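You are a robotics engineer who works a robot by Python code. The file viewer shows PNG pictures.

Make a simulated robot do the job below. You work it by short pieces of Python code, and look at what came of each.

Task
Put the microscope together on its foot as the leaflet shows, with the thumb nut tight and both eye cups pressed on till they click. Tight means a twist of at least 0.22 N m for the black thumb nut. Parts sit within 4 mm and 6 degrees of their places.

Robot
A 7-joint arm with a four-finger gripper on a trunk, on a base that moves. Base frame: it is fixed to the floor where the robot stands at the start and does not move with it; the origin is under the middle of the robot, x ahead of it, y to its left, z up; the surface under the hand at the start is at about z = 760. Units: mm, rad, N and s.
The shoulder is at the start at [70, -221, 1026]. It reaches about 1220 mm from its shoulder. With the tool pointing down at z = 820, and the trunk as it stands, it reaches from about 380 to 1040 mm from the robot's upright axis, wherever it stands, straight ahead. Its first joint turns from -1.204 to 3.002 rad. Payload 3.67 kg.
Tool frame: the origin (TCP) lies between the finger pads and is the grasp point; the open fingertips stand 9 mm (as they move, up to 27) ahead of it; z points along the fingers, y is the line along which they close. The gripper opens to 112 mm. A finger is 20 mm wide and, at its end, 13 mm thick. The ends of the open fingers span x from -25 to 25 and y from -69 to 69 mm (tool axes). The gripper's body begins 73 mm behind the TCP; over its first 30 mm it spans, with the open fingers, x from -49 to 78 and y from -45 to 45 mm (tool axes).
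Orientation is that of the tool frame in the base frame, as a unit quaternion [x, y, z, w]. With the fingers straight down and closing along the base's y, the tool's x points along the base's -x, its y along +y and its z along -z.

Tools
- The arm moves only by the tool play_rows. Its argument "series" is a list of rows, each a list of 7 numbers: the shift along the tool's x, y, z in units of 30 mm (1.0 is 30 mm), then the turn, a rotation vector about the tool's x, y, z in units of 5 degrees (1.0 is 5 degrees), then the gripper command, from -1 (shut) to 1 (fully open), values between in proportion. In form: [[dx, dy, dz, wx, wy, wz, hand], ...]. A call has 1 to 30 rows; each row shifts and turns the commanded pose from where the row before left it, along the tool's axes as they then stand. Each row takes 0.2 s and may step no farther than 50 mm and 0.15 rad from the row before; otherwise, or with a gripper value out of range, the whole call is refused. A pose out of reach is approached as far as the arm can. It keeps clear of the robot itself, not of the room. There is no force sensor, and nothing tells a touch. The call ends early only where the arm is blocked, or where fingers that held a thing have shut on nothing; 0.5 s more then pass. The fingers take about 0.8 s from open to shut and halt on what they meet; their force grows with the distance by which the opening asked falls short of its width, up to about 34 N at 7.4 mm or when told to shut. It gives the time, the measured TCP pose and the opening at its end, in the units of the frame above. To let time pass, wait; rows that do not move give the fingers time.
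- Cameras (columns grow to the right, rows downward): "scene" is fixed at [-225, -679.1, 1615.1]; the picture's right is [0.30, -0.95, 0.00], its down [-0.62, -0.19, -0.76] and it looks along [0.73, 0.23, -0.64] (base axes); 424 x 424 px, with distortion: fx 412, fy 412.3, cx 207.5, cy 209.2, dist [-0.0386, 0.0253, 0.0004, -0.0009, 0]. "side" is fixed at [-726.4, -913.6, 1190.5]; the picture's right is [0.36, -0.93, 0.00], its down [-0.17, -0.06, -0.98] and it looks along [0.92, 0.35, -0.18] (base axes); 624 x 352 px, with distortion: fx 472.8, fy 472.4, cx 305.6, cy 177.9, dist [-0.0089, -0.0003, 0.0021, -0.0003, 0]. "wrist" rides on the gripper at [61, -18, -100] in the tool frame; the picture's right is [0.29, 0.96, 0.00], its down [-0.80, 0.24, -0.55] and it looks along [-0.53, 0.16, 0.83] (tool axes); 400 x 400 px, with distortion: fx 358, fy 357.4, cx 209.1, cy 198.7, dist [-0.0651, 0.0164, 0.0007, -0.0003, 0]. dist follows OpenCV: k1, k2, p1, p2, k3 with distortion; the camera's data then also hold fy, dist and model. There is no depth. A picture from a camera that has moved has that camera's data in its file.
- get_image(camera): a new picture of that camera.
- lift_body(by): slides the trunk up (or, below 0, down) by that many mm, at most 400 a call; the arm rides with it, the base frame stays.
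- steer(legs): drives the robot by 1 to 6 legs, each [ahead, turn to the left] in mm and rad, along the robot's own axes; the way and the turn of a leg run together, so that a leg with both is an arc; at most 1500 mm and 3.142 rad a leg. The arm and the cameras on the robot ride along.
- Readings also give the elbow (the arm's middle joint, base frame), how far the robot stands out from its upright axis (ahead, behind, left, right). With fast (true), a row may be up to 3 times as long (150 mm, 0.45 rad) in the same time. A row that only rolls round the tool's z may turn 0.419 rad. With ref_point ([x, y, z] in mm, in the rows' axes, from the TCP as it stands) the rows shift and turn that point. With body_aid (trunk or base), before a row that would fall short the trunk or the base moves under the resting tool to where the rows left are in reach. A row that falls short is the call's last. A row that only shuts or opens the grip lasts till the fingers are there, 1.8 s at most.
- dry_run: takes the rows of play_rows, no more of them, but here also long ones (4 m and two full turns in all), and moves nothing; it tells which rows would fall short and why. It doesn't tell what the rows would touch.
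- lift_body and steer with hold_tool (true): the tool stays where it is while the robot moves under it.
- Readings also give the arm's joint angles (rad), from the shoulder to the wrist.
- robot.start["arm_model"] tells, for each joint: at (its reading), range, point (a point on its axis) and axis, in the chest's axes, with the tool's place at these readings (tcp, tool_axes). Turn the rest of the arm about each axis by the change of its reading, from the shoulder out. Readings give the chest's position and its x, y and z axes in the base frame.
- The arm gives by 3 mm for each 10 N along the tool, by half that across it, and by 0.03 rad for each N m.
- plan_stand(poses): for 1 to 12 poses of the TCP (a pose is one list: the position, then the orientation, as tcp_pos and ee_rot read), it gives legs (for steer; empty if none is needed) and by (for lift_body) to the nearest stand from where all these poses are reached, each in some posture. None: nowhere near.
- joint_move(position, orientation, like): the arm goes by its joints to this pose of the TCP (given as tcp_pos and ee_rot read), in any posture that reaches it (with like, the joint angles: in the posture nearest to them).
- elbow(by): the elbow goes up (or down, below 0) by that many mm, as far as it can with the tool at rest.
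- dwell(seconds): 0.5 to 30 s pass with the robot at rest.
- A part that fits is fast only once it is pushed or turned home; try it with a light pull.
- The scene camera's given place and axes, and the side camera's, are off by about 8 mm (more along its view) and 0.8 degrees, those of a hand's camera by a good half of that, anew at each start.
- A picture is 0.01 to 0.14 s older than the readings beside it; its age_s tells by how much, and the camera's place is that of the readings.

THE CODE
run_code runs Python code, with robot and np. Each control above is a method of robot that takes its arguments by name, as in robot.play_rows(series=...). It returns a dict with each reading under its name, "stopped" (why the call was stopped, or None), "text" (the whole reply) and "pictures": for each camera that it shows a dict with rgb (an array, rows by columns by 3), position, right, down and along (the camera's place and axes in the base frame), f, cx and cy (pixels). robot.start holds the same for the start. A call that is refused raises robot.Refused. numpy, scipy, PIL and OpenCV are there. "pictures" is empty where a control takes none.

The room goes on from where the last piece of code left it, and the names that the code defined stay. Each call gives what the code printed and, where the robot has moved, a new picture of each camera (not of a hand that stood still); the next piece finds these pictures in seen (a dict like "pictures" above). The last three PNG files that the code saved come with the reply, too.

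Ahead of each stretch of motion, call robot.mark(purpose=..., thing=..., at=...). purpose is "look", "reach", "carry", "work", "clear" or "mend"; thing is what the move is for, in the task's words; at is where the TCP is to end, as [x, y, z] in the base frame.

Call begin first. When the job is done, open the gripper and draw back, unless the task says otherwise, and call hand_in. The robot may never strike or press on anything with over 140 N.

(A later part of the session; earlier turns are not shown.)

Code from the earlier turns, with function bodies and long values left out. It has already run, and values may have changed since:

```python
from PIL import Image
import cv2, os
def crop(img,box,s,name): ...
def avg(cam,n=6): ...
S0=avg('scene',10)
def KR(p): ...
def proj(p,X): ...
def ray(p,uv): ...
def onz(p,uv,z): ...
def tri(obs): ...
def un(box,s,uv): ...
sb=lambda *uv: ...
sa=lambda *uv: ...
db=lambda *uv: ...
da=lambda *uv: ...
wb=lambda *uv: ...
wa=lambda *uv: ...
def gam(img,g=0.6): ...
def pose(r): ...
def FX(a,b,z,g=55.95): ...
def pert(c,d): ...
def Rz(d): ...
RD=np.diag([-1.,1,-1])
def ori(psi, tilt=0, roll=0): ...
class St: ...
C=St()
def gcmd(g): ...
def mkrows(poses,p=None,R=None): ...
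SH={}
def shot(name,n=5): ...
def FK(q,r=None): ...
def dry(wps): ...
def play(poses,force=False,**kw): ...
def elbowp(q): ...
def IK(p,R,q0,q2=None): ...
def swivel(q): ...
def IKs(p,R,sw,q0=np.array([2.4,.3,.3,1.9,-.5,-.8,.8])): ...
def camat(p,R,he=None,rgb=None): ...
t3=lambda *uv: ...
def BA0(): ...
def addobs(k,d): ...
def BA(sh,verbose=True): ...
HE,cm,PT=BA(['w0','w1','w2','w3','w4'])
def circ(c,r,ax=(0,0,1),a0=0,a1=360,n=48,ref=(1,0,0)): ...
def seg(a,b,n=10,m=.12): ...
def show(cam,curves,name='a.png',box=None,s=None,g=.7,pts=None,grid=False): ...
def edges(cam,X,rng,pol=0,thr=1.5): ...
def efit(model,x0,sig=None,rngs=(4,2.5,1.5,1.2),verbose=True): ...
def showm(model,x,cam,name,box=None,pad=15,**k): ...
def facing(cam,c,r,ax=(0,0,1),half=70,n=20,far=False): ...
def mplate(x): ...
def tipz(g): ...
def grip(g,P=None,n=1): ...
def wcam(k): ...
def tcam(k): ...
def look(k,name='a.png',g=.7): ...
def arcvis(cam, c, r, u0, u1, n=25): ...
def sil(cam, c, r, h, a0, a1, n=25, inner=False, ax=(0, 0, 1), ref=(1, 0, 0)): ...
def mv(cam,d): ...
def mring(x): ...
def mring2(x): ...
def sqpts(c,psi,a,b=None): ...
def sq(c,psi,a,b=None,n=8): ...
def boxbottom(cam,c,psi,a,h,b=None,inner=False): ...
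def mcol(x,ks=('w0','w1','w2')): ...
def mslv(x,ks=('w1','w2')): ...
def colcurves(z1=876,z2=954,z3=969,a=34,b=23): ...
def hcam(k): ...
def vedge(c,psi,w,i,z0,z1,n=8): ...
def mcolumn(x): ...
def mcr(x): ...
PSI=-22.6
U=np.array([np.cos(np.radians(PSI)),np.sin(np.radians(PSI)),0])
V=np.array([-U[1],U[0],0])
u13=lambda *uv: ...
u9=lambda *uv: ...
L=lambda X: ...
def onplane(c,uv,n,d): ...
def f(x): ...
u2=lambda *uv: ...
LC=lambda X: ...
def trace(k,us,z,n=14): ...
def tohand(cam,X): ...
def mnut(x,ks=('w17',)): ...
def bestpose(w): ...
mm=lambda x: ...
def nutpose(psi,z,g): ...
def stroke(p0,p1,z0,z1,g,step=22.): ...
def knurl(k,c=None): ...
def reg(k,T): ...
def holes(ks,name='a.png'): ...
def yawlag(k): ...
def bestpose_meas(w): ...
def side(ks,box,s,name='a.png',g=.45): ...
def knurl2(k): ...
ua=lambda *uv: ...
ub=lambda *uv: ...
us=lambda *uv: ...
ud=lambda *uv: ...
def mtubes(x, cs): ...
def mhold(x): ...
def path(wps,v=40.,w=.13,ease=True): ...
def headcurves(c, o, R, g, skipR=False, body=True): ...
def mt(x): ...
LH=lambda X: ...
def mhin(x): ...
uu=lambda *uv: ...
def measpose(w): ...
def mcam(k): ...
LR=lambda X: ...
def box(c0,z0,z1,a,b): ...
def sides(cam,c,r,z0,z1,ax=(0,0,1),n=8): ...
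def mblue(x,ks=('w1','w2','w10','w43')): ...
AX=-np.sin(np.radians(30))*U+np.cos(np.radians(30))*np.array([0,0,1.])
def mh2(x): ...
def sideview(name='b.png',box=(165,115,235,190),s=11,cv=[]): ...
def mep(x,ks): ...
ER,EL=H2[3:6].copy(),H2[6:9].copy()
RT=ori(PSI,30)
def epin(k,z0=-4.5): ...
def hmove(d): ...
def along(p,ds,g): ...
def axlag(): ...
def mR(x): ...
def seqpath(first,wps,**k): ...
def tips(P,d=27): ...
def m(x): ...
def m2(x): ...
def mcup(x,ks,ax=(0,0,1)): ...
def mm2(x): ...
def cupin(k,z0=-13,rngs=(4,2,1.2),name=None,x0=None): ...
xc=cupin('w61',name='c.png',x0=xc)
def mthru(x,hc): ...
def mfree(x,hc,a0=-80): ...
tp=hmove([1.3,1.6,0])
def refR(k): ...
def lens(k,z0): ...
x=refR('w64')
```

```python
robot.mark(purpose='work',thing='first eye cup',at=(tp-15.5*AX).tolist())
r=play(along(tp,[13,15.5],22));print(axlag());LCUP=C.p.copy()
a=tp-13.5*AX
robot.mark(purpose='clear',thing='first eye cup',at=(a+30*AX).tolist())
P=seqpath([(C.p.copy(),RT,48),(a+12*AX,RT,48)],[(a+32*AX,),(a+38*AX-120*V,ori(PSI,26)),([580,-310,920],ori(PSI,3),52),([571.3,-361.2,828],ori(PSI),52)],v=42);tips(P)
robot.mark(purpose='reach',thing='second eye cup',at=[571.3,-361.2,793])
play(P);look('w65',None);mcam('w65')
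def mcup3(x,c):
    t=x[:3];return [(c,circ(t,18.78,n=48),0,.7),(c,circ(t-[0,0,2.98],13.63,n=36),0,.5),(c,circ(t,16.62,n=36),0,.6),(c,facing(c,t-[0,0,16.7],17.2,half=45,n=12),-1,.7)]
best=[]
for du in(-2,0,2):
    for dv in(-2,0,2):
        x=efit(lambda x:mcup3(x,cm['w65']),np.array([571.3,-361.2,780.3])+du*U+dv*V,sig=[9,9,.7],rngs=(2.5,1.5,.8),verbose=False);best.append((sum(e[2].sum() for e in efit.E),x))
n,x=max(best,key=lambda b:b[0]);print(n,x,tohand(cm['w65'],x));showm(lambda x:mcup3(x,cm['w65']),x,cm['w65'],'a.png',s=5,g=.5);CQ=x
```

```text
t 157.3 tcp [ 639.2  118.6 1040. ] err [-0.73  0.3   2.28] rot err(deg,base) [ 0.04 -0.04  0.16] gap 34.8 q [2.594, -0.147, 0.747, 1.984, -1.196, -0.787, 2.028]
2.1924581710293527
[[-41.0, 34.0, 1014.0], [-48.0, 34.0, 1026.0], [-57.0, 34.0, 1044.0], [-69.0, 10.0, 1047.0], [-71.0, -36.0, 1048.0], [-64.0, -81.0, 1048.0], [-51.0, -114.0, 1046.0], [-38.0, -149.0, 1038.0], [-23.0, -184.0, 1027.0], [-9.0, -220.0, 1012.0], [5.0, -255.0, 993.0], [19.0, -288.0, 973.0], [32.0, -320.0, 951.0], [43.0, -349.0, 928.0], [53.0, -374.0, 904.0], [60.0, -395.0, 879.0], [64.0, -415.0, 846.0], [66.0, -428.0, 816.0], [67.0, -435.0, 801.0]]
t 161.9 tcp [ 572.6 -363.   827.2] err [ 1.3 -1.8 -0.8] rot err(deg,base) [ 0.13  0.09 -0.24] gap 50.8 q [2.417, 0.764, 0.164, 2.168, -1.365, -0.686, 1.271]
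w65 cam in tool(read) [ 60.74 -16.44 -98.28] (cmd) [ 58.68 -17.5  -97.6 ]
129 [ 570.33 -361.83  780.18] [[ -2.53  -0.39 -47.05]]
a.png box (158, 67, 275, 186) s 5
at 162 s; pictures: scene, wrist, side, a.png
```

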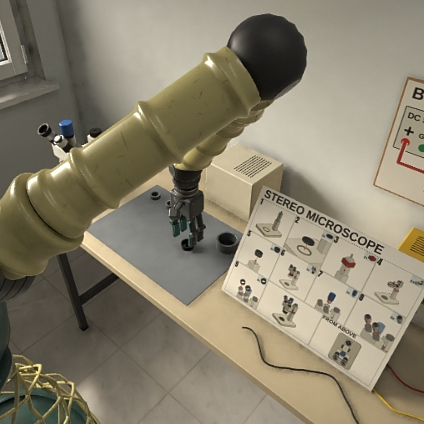

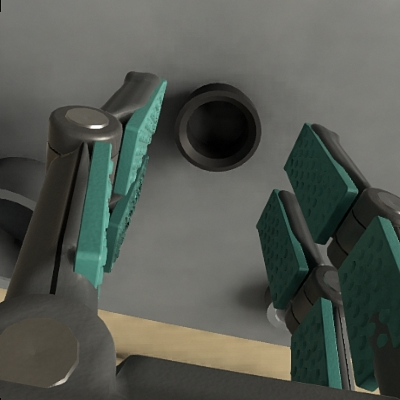

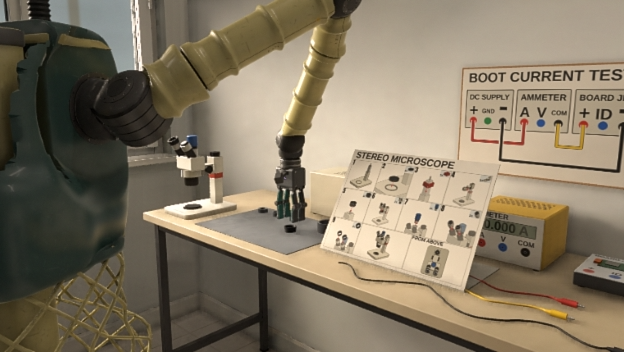

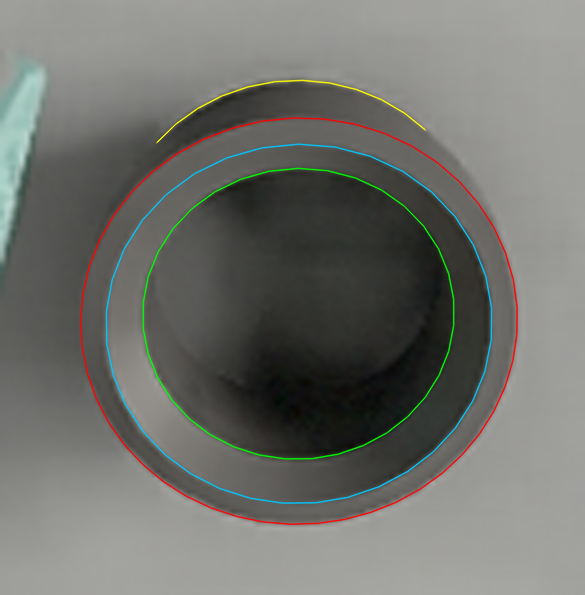

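```python
robot.mark(purpose='reach',thing='second eye cup',at=[569.3,-360.7,793.5])
P=path([([569.3,-360.7,793.5],)],v=22);r=play(P+grip(22,P))
assert 31<r['finger_gap']<39
RH=LCUP-63.9*V+15.5*AX-.5*(RT@RD)[:,0]-.5*V
robot.mark(purpose='carry',thing='second eye cup',at=(RH-15*AX).tolist())
a=C.p.copy()
P=path([(a+[2,5,45],),([595,-140,1005],ori(PSI,18)),(RH+20*AX-45*V,RT),(RH+11*AX,),(RH,)],v=42);tips(P,30)
r=play(P);look('w66','a.png');mcam('w66');xc=cupin('w66');hc=hcam('w66')
e0=tohand(cm['w66'],ER+25.5*AX)[0];print(e0)
xl=efit(lambda x:mthru(x,hc),np.r_[e0-[.6,.5,0],0,0],sig=[3,3,.6,.01,.01],rngs=(4,2,1.2));showm(lambda x:mthru(x,hc),xl,hc,'b.png',(150,70,400,240),s=4)
```

```text
t 163.2 tcp [ 570.  -362.3  792.2] err [ 0.7 -1.6 -1.3] rot err(deg,base) [ 0.07  0.34 -0.24] gap 35.7 q [2.344, 0.745, 0.161, 2.154, -1.426, -0.632, 1.325]
[[65.0, -433.0, 785.0], [65.0, -426.0, 820.0], [62.0, -408.0, 851.0], [57.0, -381.0, 878.0], [50.0, -347.0, 904.0], [40.0, -310.0, 927.0], [29.0, -271.0, 949.0], [18.0, -235.0, 969.0], [5.0, -202.0, 988.0], [-11.0, -169.0, 1008.0], [-29.0, -135.0, 1026.0], [-46.0, -101.0, 1038.0], [-60.0, -67.0, 1042.0], [-55.0, -32.0, 1036.0], [-47.0, -30.0, 1025.0]]
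t 166.7 tcp [ 608.3   61.3 1049.8] err [ 0.67 -0.69 -1.09] rot err(deg,base) [ 0.22  0.04 -0.04] gap 35.7 q [2.635, -0.033, 0.747, 2.128, -1.286, -0.796, 2.087]
w66 cam in tool(read) [ 59.94 -18.56 -97.48] (cmd) [ 59.55 -19.06 -96.17]
w66 cup in hand [ -0.07  -0.4  -12.84  -0.24  -0.24  17.42]
[  1.21   0.14 -35.78]
fit [  0.77   1.18 -37.26   0.01   0.01] sd [0.37 0.15 0.57 0.01 0.01] n 58 mad 0.17
b.png box (150, 70, 400, 240) s 4
at 167 s; pictures: scene, wrist, side, a.png, b.png
```

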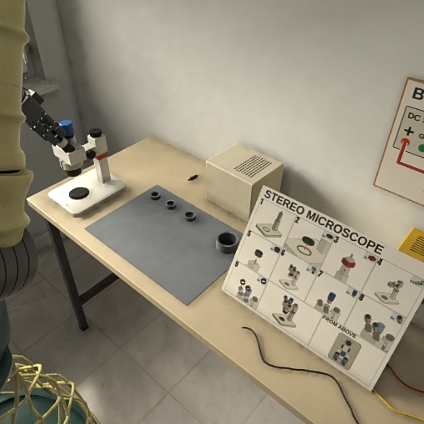

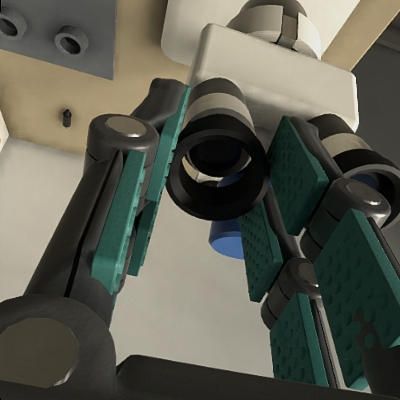

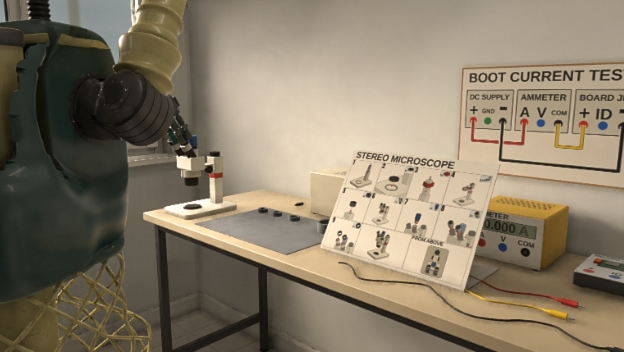

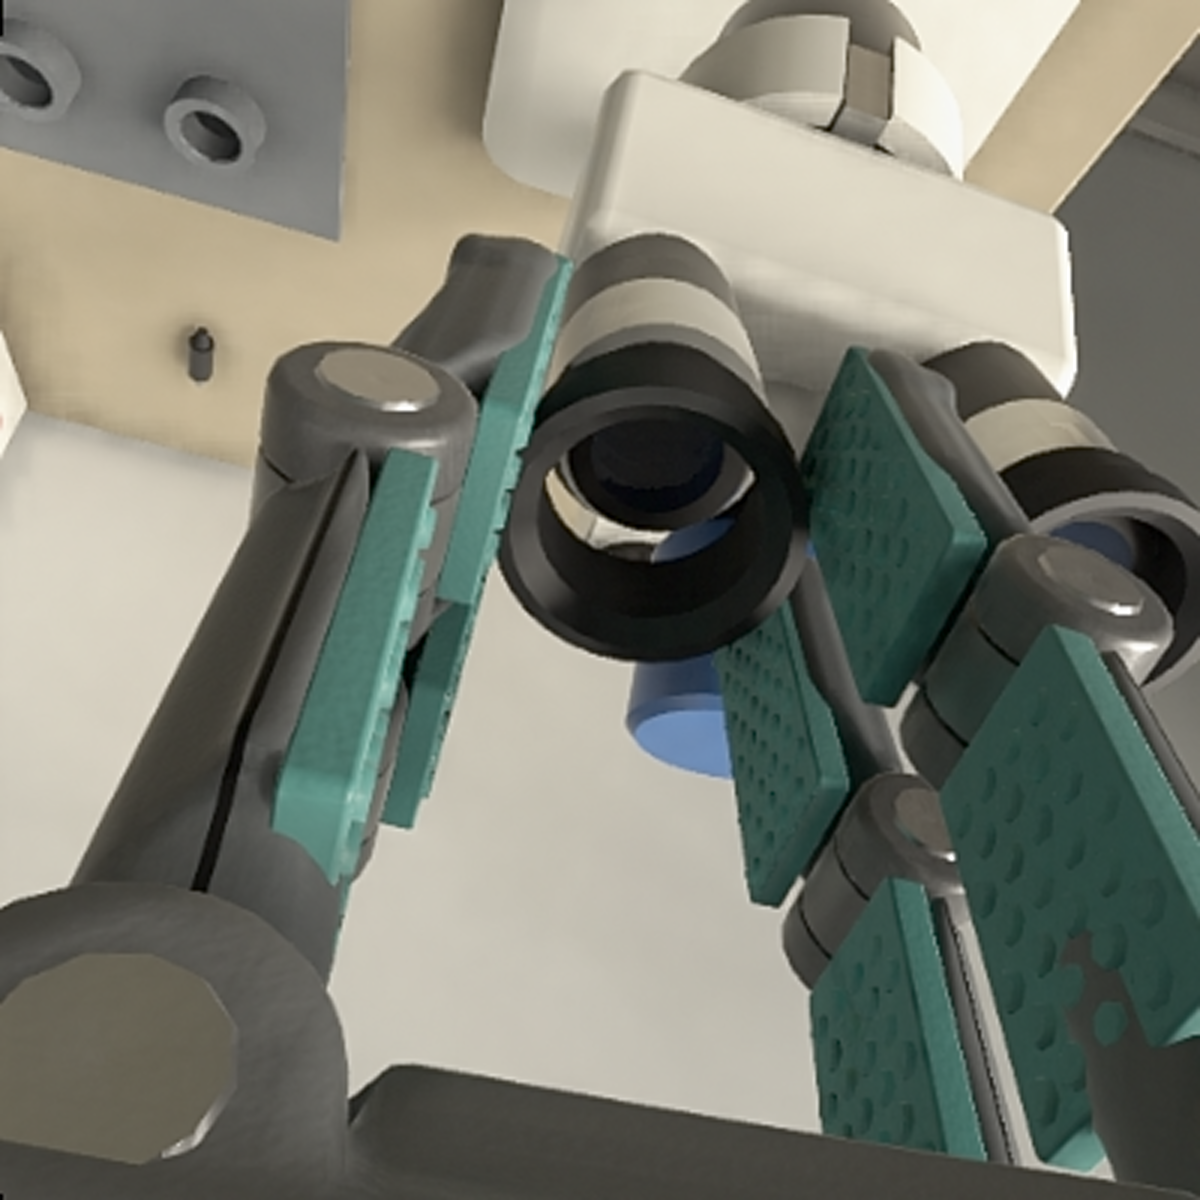

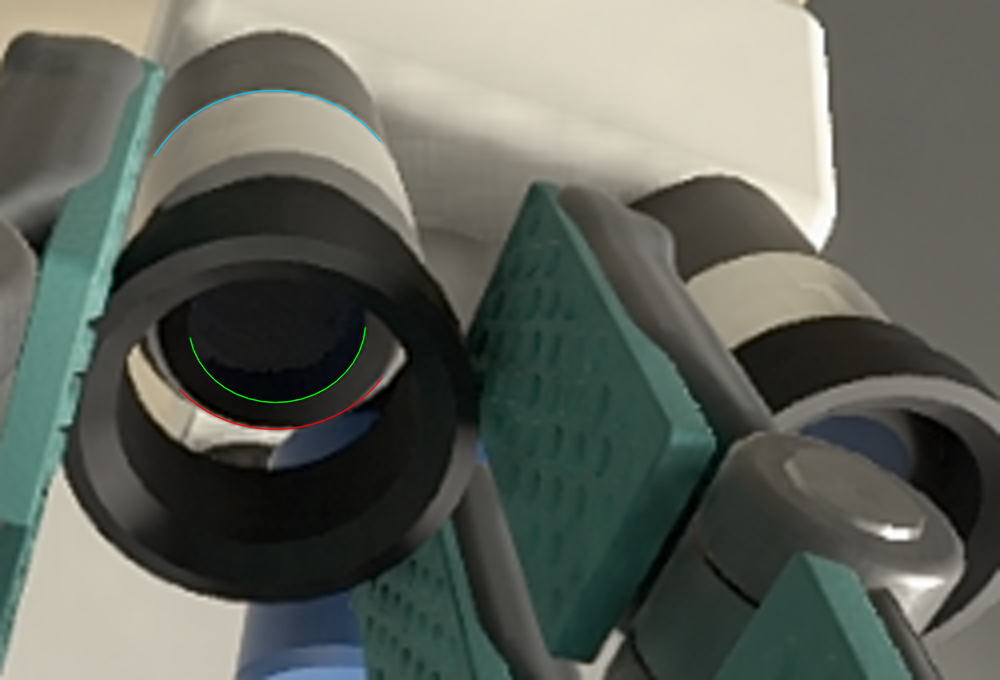

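```python
tp=hmove([.4,1.3,0])
robot.mark(purpose='carry',thing='second eye cup',at=(tp-14*AX).tolist())
r=play(along(tp,[3.5,7,10.5,14],22));l=axlag();print(l);look('w67',None);mcam('w67');xc2=cupin('w67',x0=xc)
def lens(k,z0,x0=-.05):
    hc=hcam(k);return efit(lambda x:[(hc,circ(x,9.13,n=40),0,.3)],[x0,-.35,z0],sig=[.02,.5,5],rngs=(4,2,1.2),verbose=False)
print(lens('w67',-24));assert l<3.5
robot.mark(purpose='work',thing='second eye cup',at=(tp-21.5*AX).tolist())
r=play(along(tp,[18,21.5],22));print(axlag());look('w68',None);mcam('w68');xc2=cupin('w68',name='a.png',x0=xc);print(lens('w68',-24))
```

```text
t 167.7 tcp [ 614.6   59.7 1039.3] err [-0.31 -0.67  0.33] rot err(deg,base) [ 0.04  0.08 -0.21] gap 35.7 q [2.621, -0.047, 0.73, 2.119, -1.299, -0.782, 2.096]
0.567995850720653
w67 cam in tool(read) [ 61.08 -17.3  -98.95] (cmd) [ 60.85 -17.67 -99.37]
w67 cup in hand [ -0.2   -0.44 -12.5    0.28  -0.15  17.18]
[ -0.04  -0.28 -22.77]
t 168.3 tcp [ 614.8   59.6 1039.2] err [-3.57  0.67  6.73] rot err(deg,base) [-0.02 -0.03 -0.09] gap 35.7 q [2.62, -0.049, 0.726, 2.117, -1.299, -0.778, 2.094]
7.856583889583318
w68 cam in tool(read) [ 61.1  -17.14 -98.96] (cmd) [  60.89  -17.73 -106.55]
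w68 cup in hand [ -0.23  -0.44 -12.34   0.51   0.06  17.13]
a.png box (150, 70, 290, 240) s 5
[ -0.03  -0.27 -22.71]
at 168 s; pictures: scene, wrist, side, a.png
```

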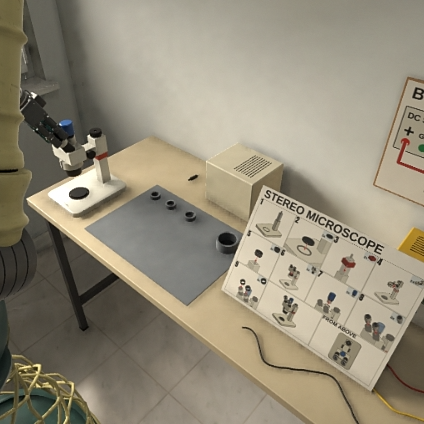

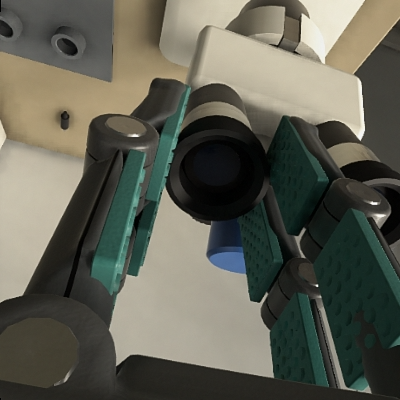

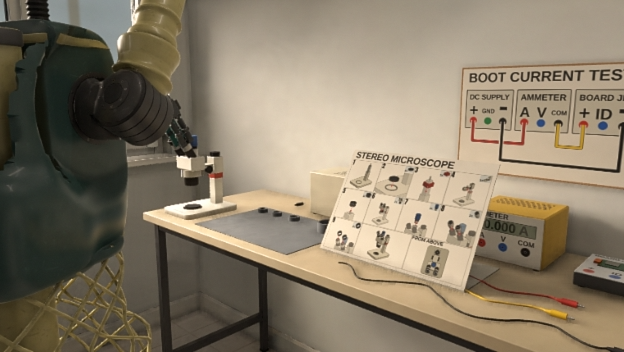

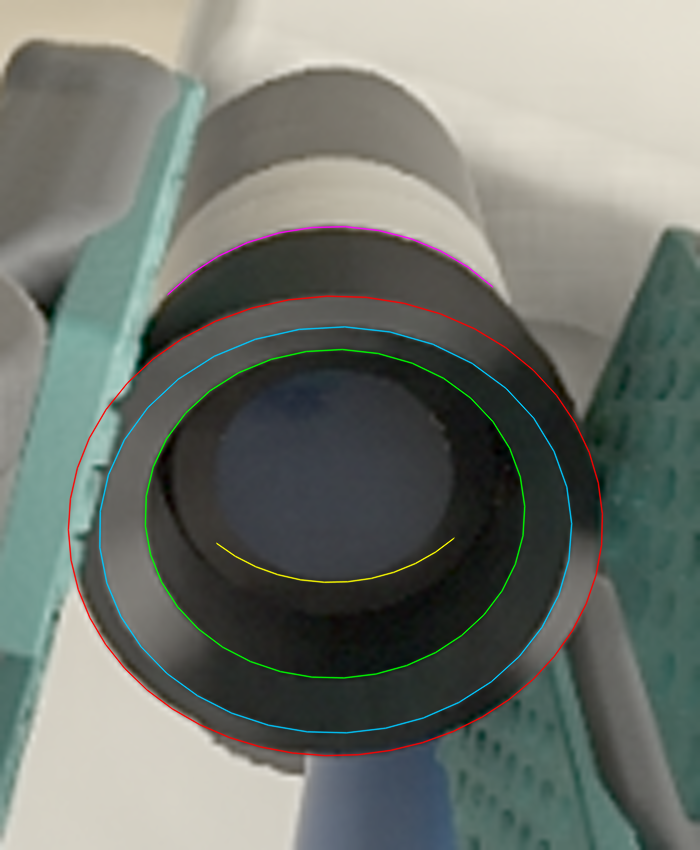

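```python
def mflush(x):
    rb,hb,rc,zc,zt,rt=x[:6];o=[]   # z measured from the barrel's lower edge
    for i,k in enumerate(('w57','w58')):
        hc=hcam(k);b=x[6+3*i:9+3*i]
        o+=[(hc,circ(b,rb,a0=150,a1=250,n=18),1),(hc,circ(b+[0,0,hb],rb,a0=150,a1=262,n=18)),(hc,circ(b+[0,0,hb],rt,a0=130,a1=255,n=18),-1)]
        if i==0:o+=[(hc,circ(b+[0,0,hb],rb,a0=80,a1=135,n=10),-1)]
    for i,k in enumerate(('w66','w68')):
        hc=hcam(k);b=x[12+3*i:15+3*i]
        o+=[(hc,circ(b,rb,a0=150,a1=250,n=18),1),(hc,circ(b+[0,0,zc],rc,a0=150,a1=258,n=18),-1),(hc,circ(b+[0,0,zt],18.7,a0=140,a1=250,n=18)),(hc,circ(b+[0,0,zt],16.55,a0=140,a1=250,n=18))]+[s+(0,.5) for s in sides(hc,b,rb,2,14)[1:]]
    return o
b0=[tohand(cm[k],EL-1.4*AX)[0]+[-1,-.7,0] for k in('w57','w58','w66','w68')]
x=efit(mflush,np.r_[16,19.9,17,20,37.7,13.2,np.ravel(b0)],sig=[.1,2,.5,2,2,.2]+[2,2,.8]*4,rngs=(3,2,1.2,1));print('barrel height',x[1],'cup bottom',x[3],'+-',efit.sd[3],'cup r',x[2],'cup height',x[4]-x[3])
showm(mflush,x,hcam('w66'),'a.png',(295,105,400,235),s=7,g=.5);showm(mflush,x,hcam('w57'),'b.png',(295,105,400,235),s=7,g=.5)
```

```text
fit [ 15.99  20.    17.46  20.14  36.23  13.47   0.32  63.92 -57.93  -1.92  64.06 -32.02   0.68  65.04 -63.16   0.14  62.88 -49.94] sd [0.07 0.13 0.1  0.21 0.24 0.08 0.23 0.39 0.71 0.26 0.45 0.7  0.24 0.42 0.78 0.28 0.5  0.88] n 191 mad 0.13
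barrel height 20.0044796303404 cup bottom 20.14325973460515 +- 0.20533457322216775 cup r 17.46483272006134 cup height 16.08871564614171
a.png box (295, 105, 400, 235) s 7
b.png box (295, 105, 400, 235) s 7
at 168 s; pictures: a.png, b.png
```

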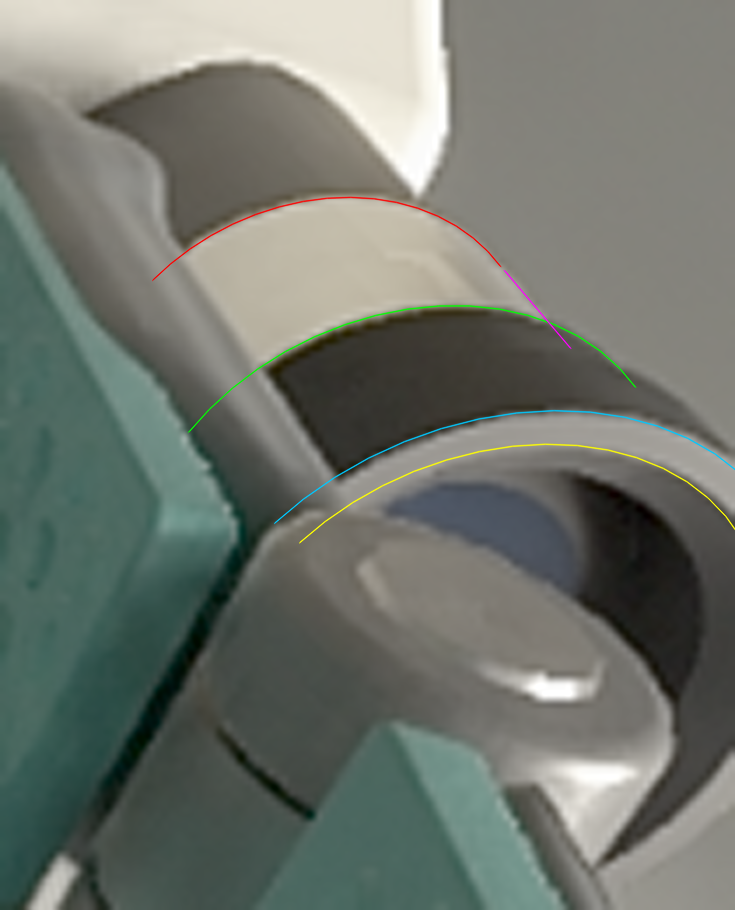

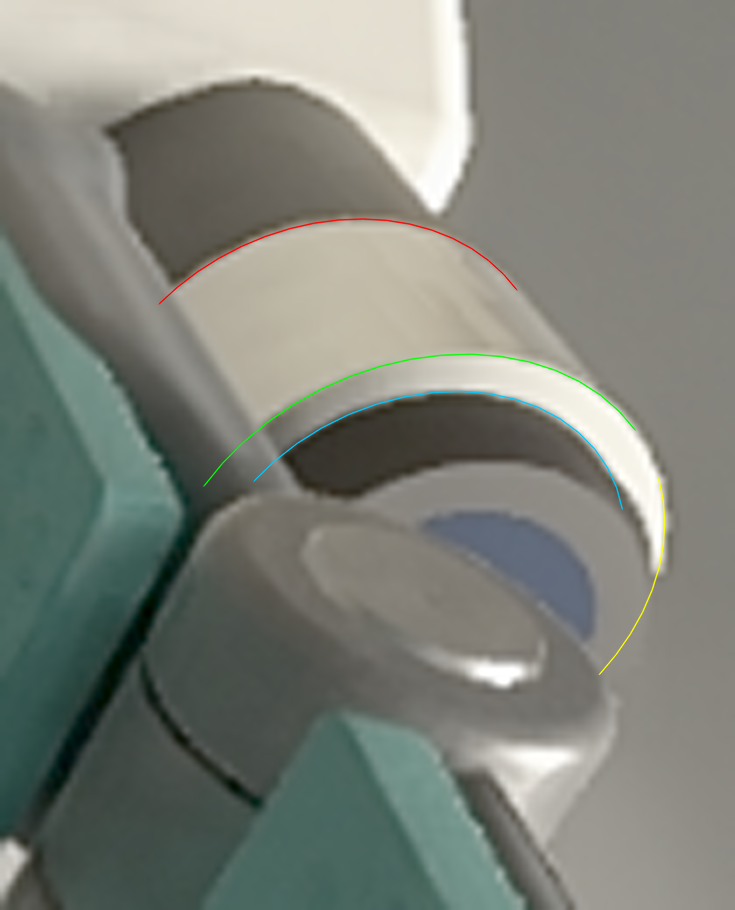

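```python
robot.mark(purpose='work',thing='second eye cup',at=(tp-9.3*AX).tolist())
r=play(along(tp,[14,9.3],22));print(axlag());look('w69',None);mcam('w69');xc2=cupin('w69',x0=xc);print(lens('w69',-24),(measpose(SH['w69'])[0]-measpose(SH['w68'])[0])@AX)
side(['w68','w69'],(150,60,290,240),4,g=.5)
```

```text
t 169.1 tcp [ 614.2   58.8 1041.3] err [ 1.46 -2.47 -1.74] rot err(deg,base) [ 0.19  0.42 -0.06] gap 35.7 q [2.625, -0.044, 0.733, 2.117, -1.285, -0.784, 2.084]
-2.245278074197207
w69 cam in tool(read) [ 61.58 -16.57 -99.28] (cmd) [ 59.69 -18.2  -97.12]
w69 cup in hand [ -0.13  -0.41 -12.52   0.23   0.13  17.18]
[ -0.04  -0.39 -22.71] 2.0981380362193813
at 169 s; pictures: scene, wrist, side, a.png
```

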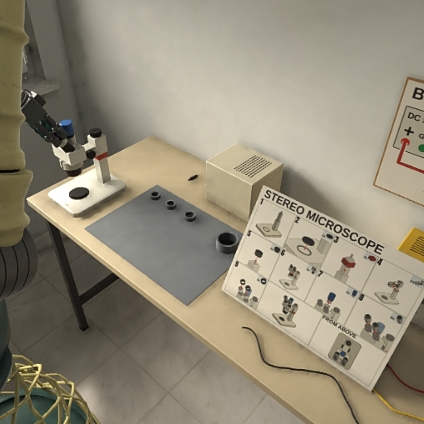

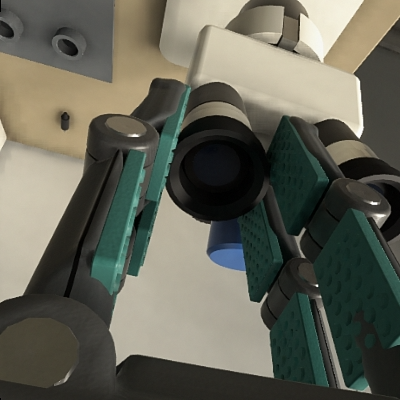

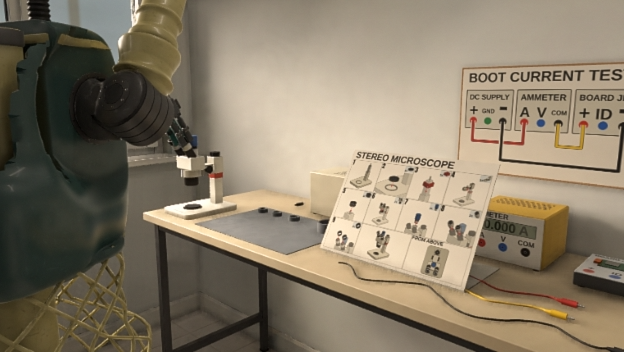

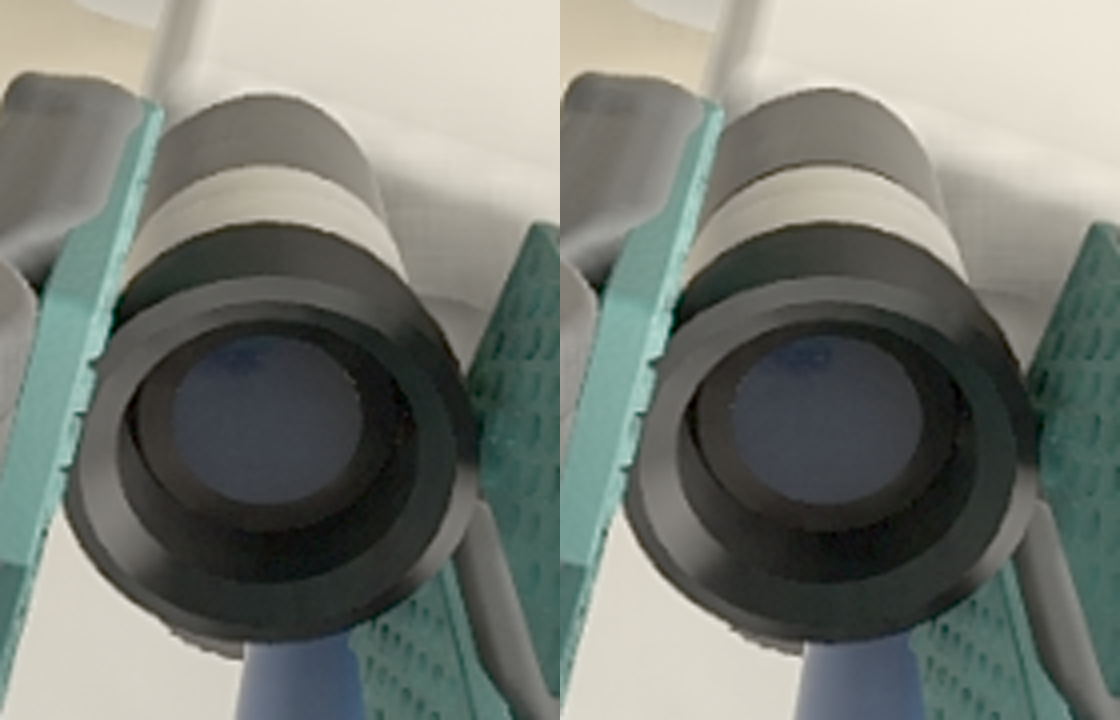

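```python
robot.mark(purpose='work',thing='second eye cup',at=(tp-15.5*AX).tolist())
r=play(along(tp,[13,15.5],22));print(axlag())
a=tp-13.5*AX;e=a+105*AX+[0,0,15]+20*V
robot.mark(purpose='clear',thing='microscope',at=e.tolist())
P=seqpath([(C.p.copy(),RT,48),(a+12*AX,RT,48),(a+34*AX,RT,48)],[(a+60*AX,RT,70),(e,RT,112)],v=30)
r=play(P);look('w70','a.png');mcam('w70')
sideview('b.png',(155,125,245,230),10)
S2=avg('scene',8)
A=cv2.resize(gam(S0['rgb'],.8)[110:310,35:250],None,fx=3,fy=3,interpolation=cv2.INTER_CUBIC);B=cv2.resize(gam(S2['rgb'],.8)[110:310,35:250],None,fx=3,fy=3,interpolation=cv2.INTER_CUBIC)
Image.fromarray(np.clip(np.hstack([A,B]),0,255).astype(np.uint8)).save('c.png')
```

```text
t 169.6 tcp [ 614.5   59.6 1038.8] err [-1.11 -0.48  1.13] rot err(deg,base) [-0.07  0.1  -0.23] gap 35.7 q [2.616, -0.045, 0.731, 2.117, -1.299, -0.789, 2.094]
1.6353444345153851
t 172.2 tcp [ 574.3   96.6 1145.1] err [ 0.4  -2.51 -0.23] rot err(deg,base) [ 0.1  -0.16 -0.16] gap 111.5 q [2.731, 0.023, 0.894, 2.082, -1.101, -0.956, 1.957]
w70 cam in tool(read) [ 61.28 -15.76 -98.7 ] (cmd) [ 60.49 -17.78 -97.7 ]
at 172 s; pictures: scene, wrist, side, a.png, b.png, c.png
```

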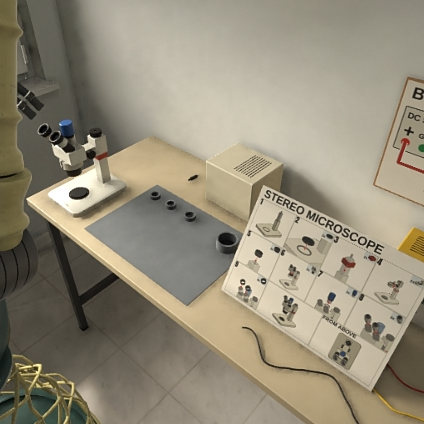

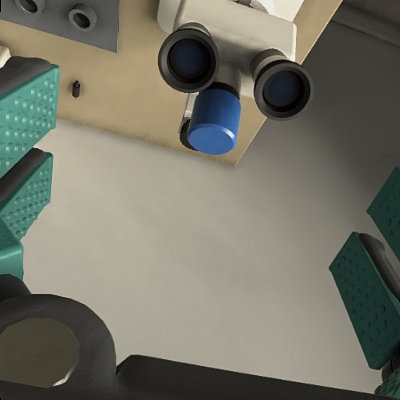

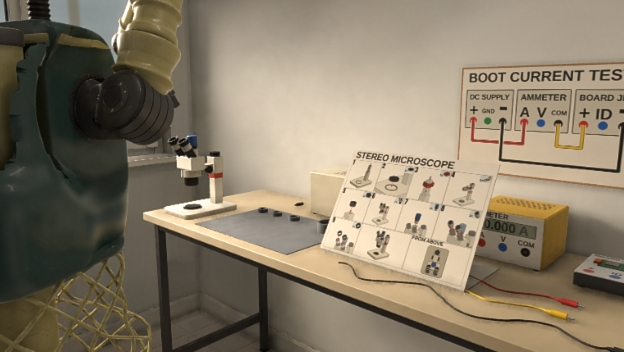

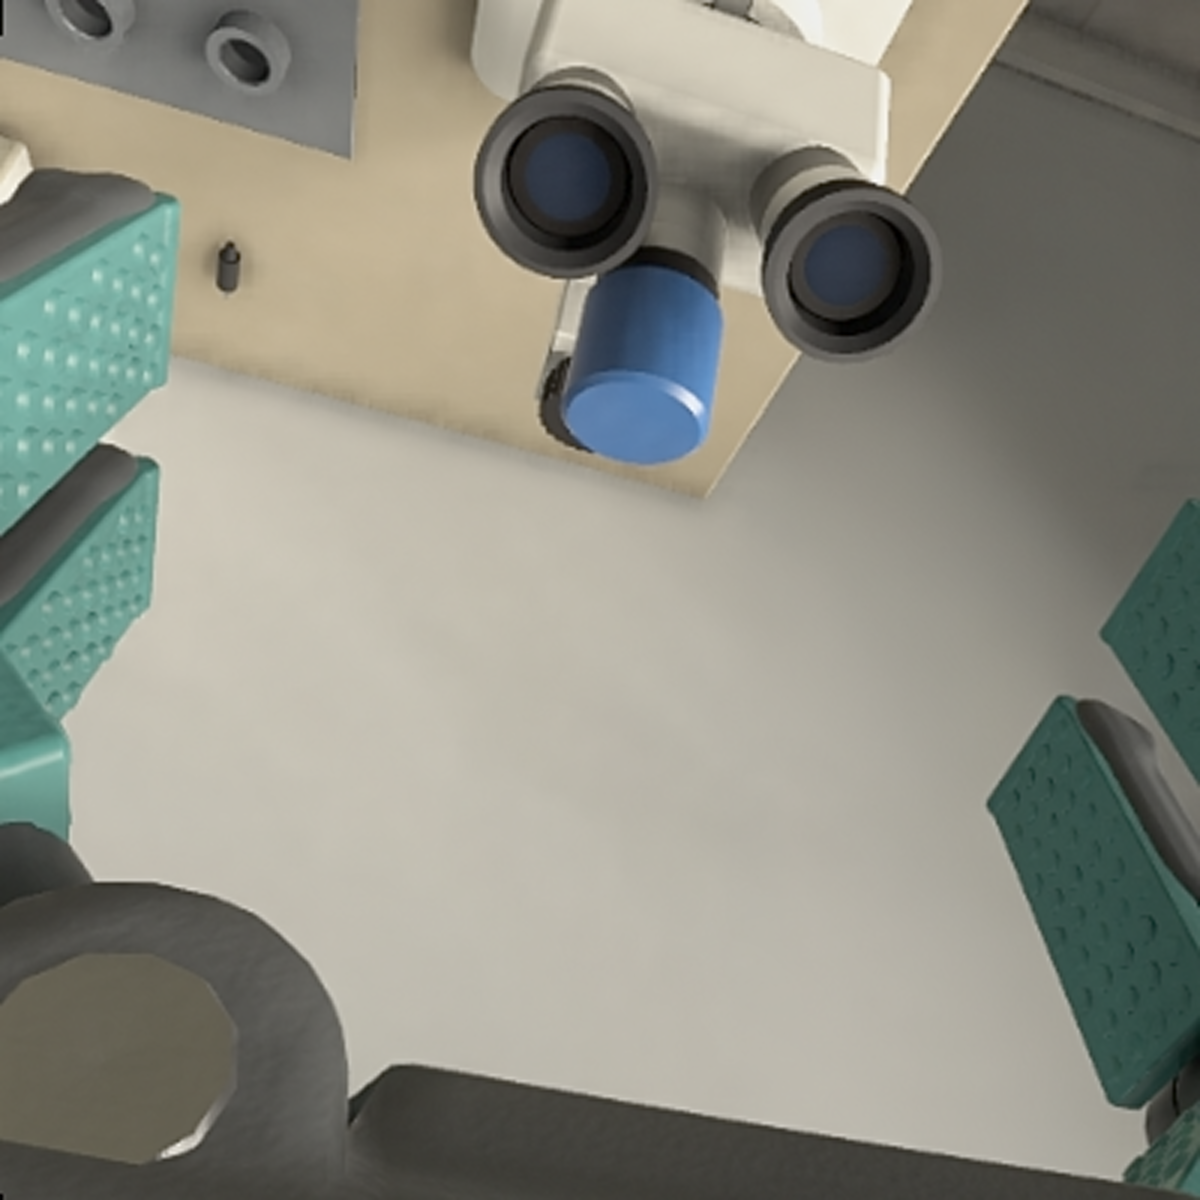

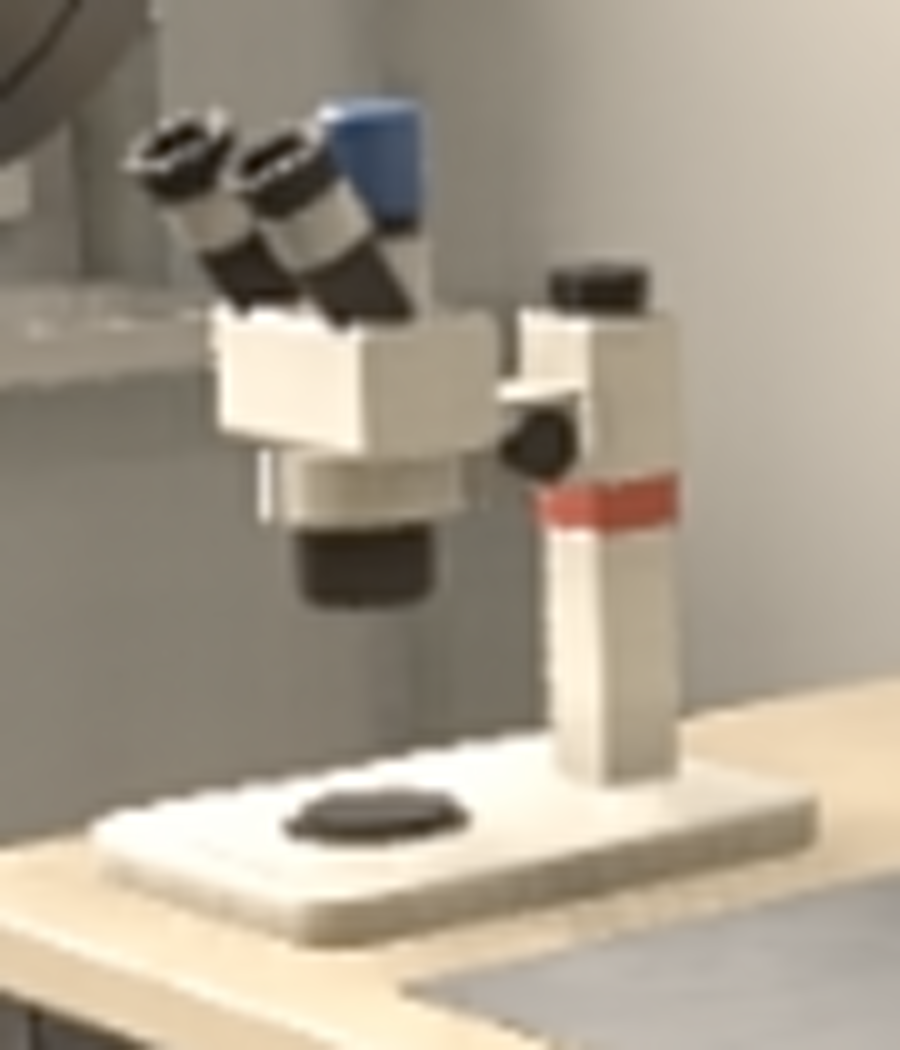

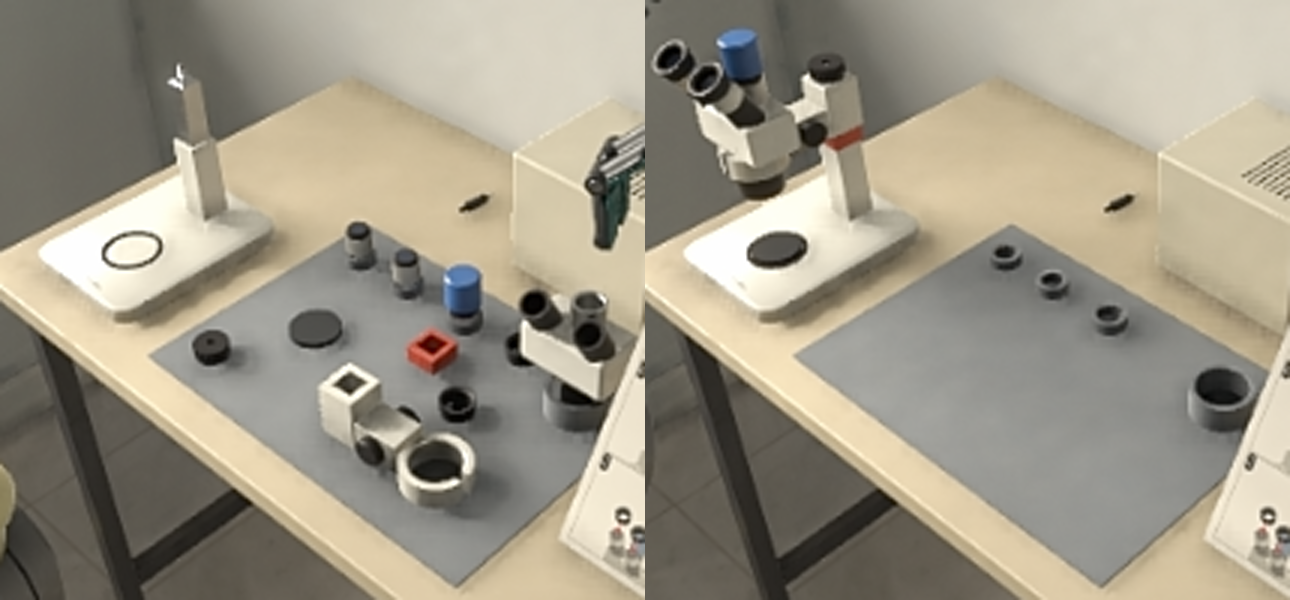

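Request:
hand_in()

```text
Handed in.
```

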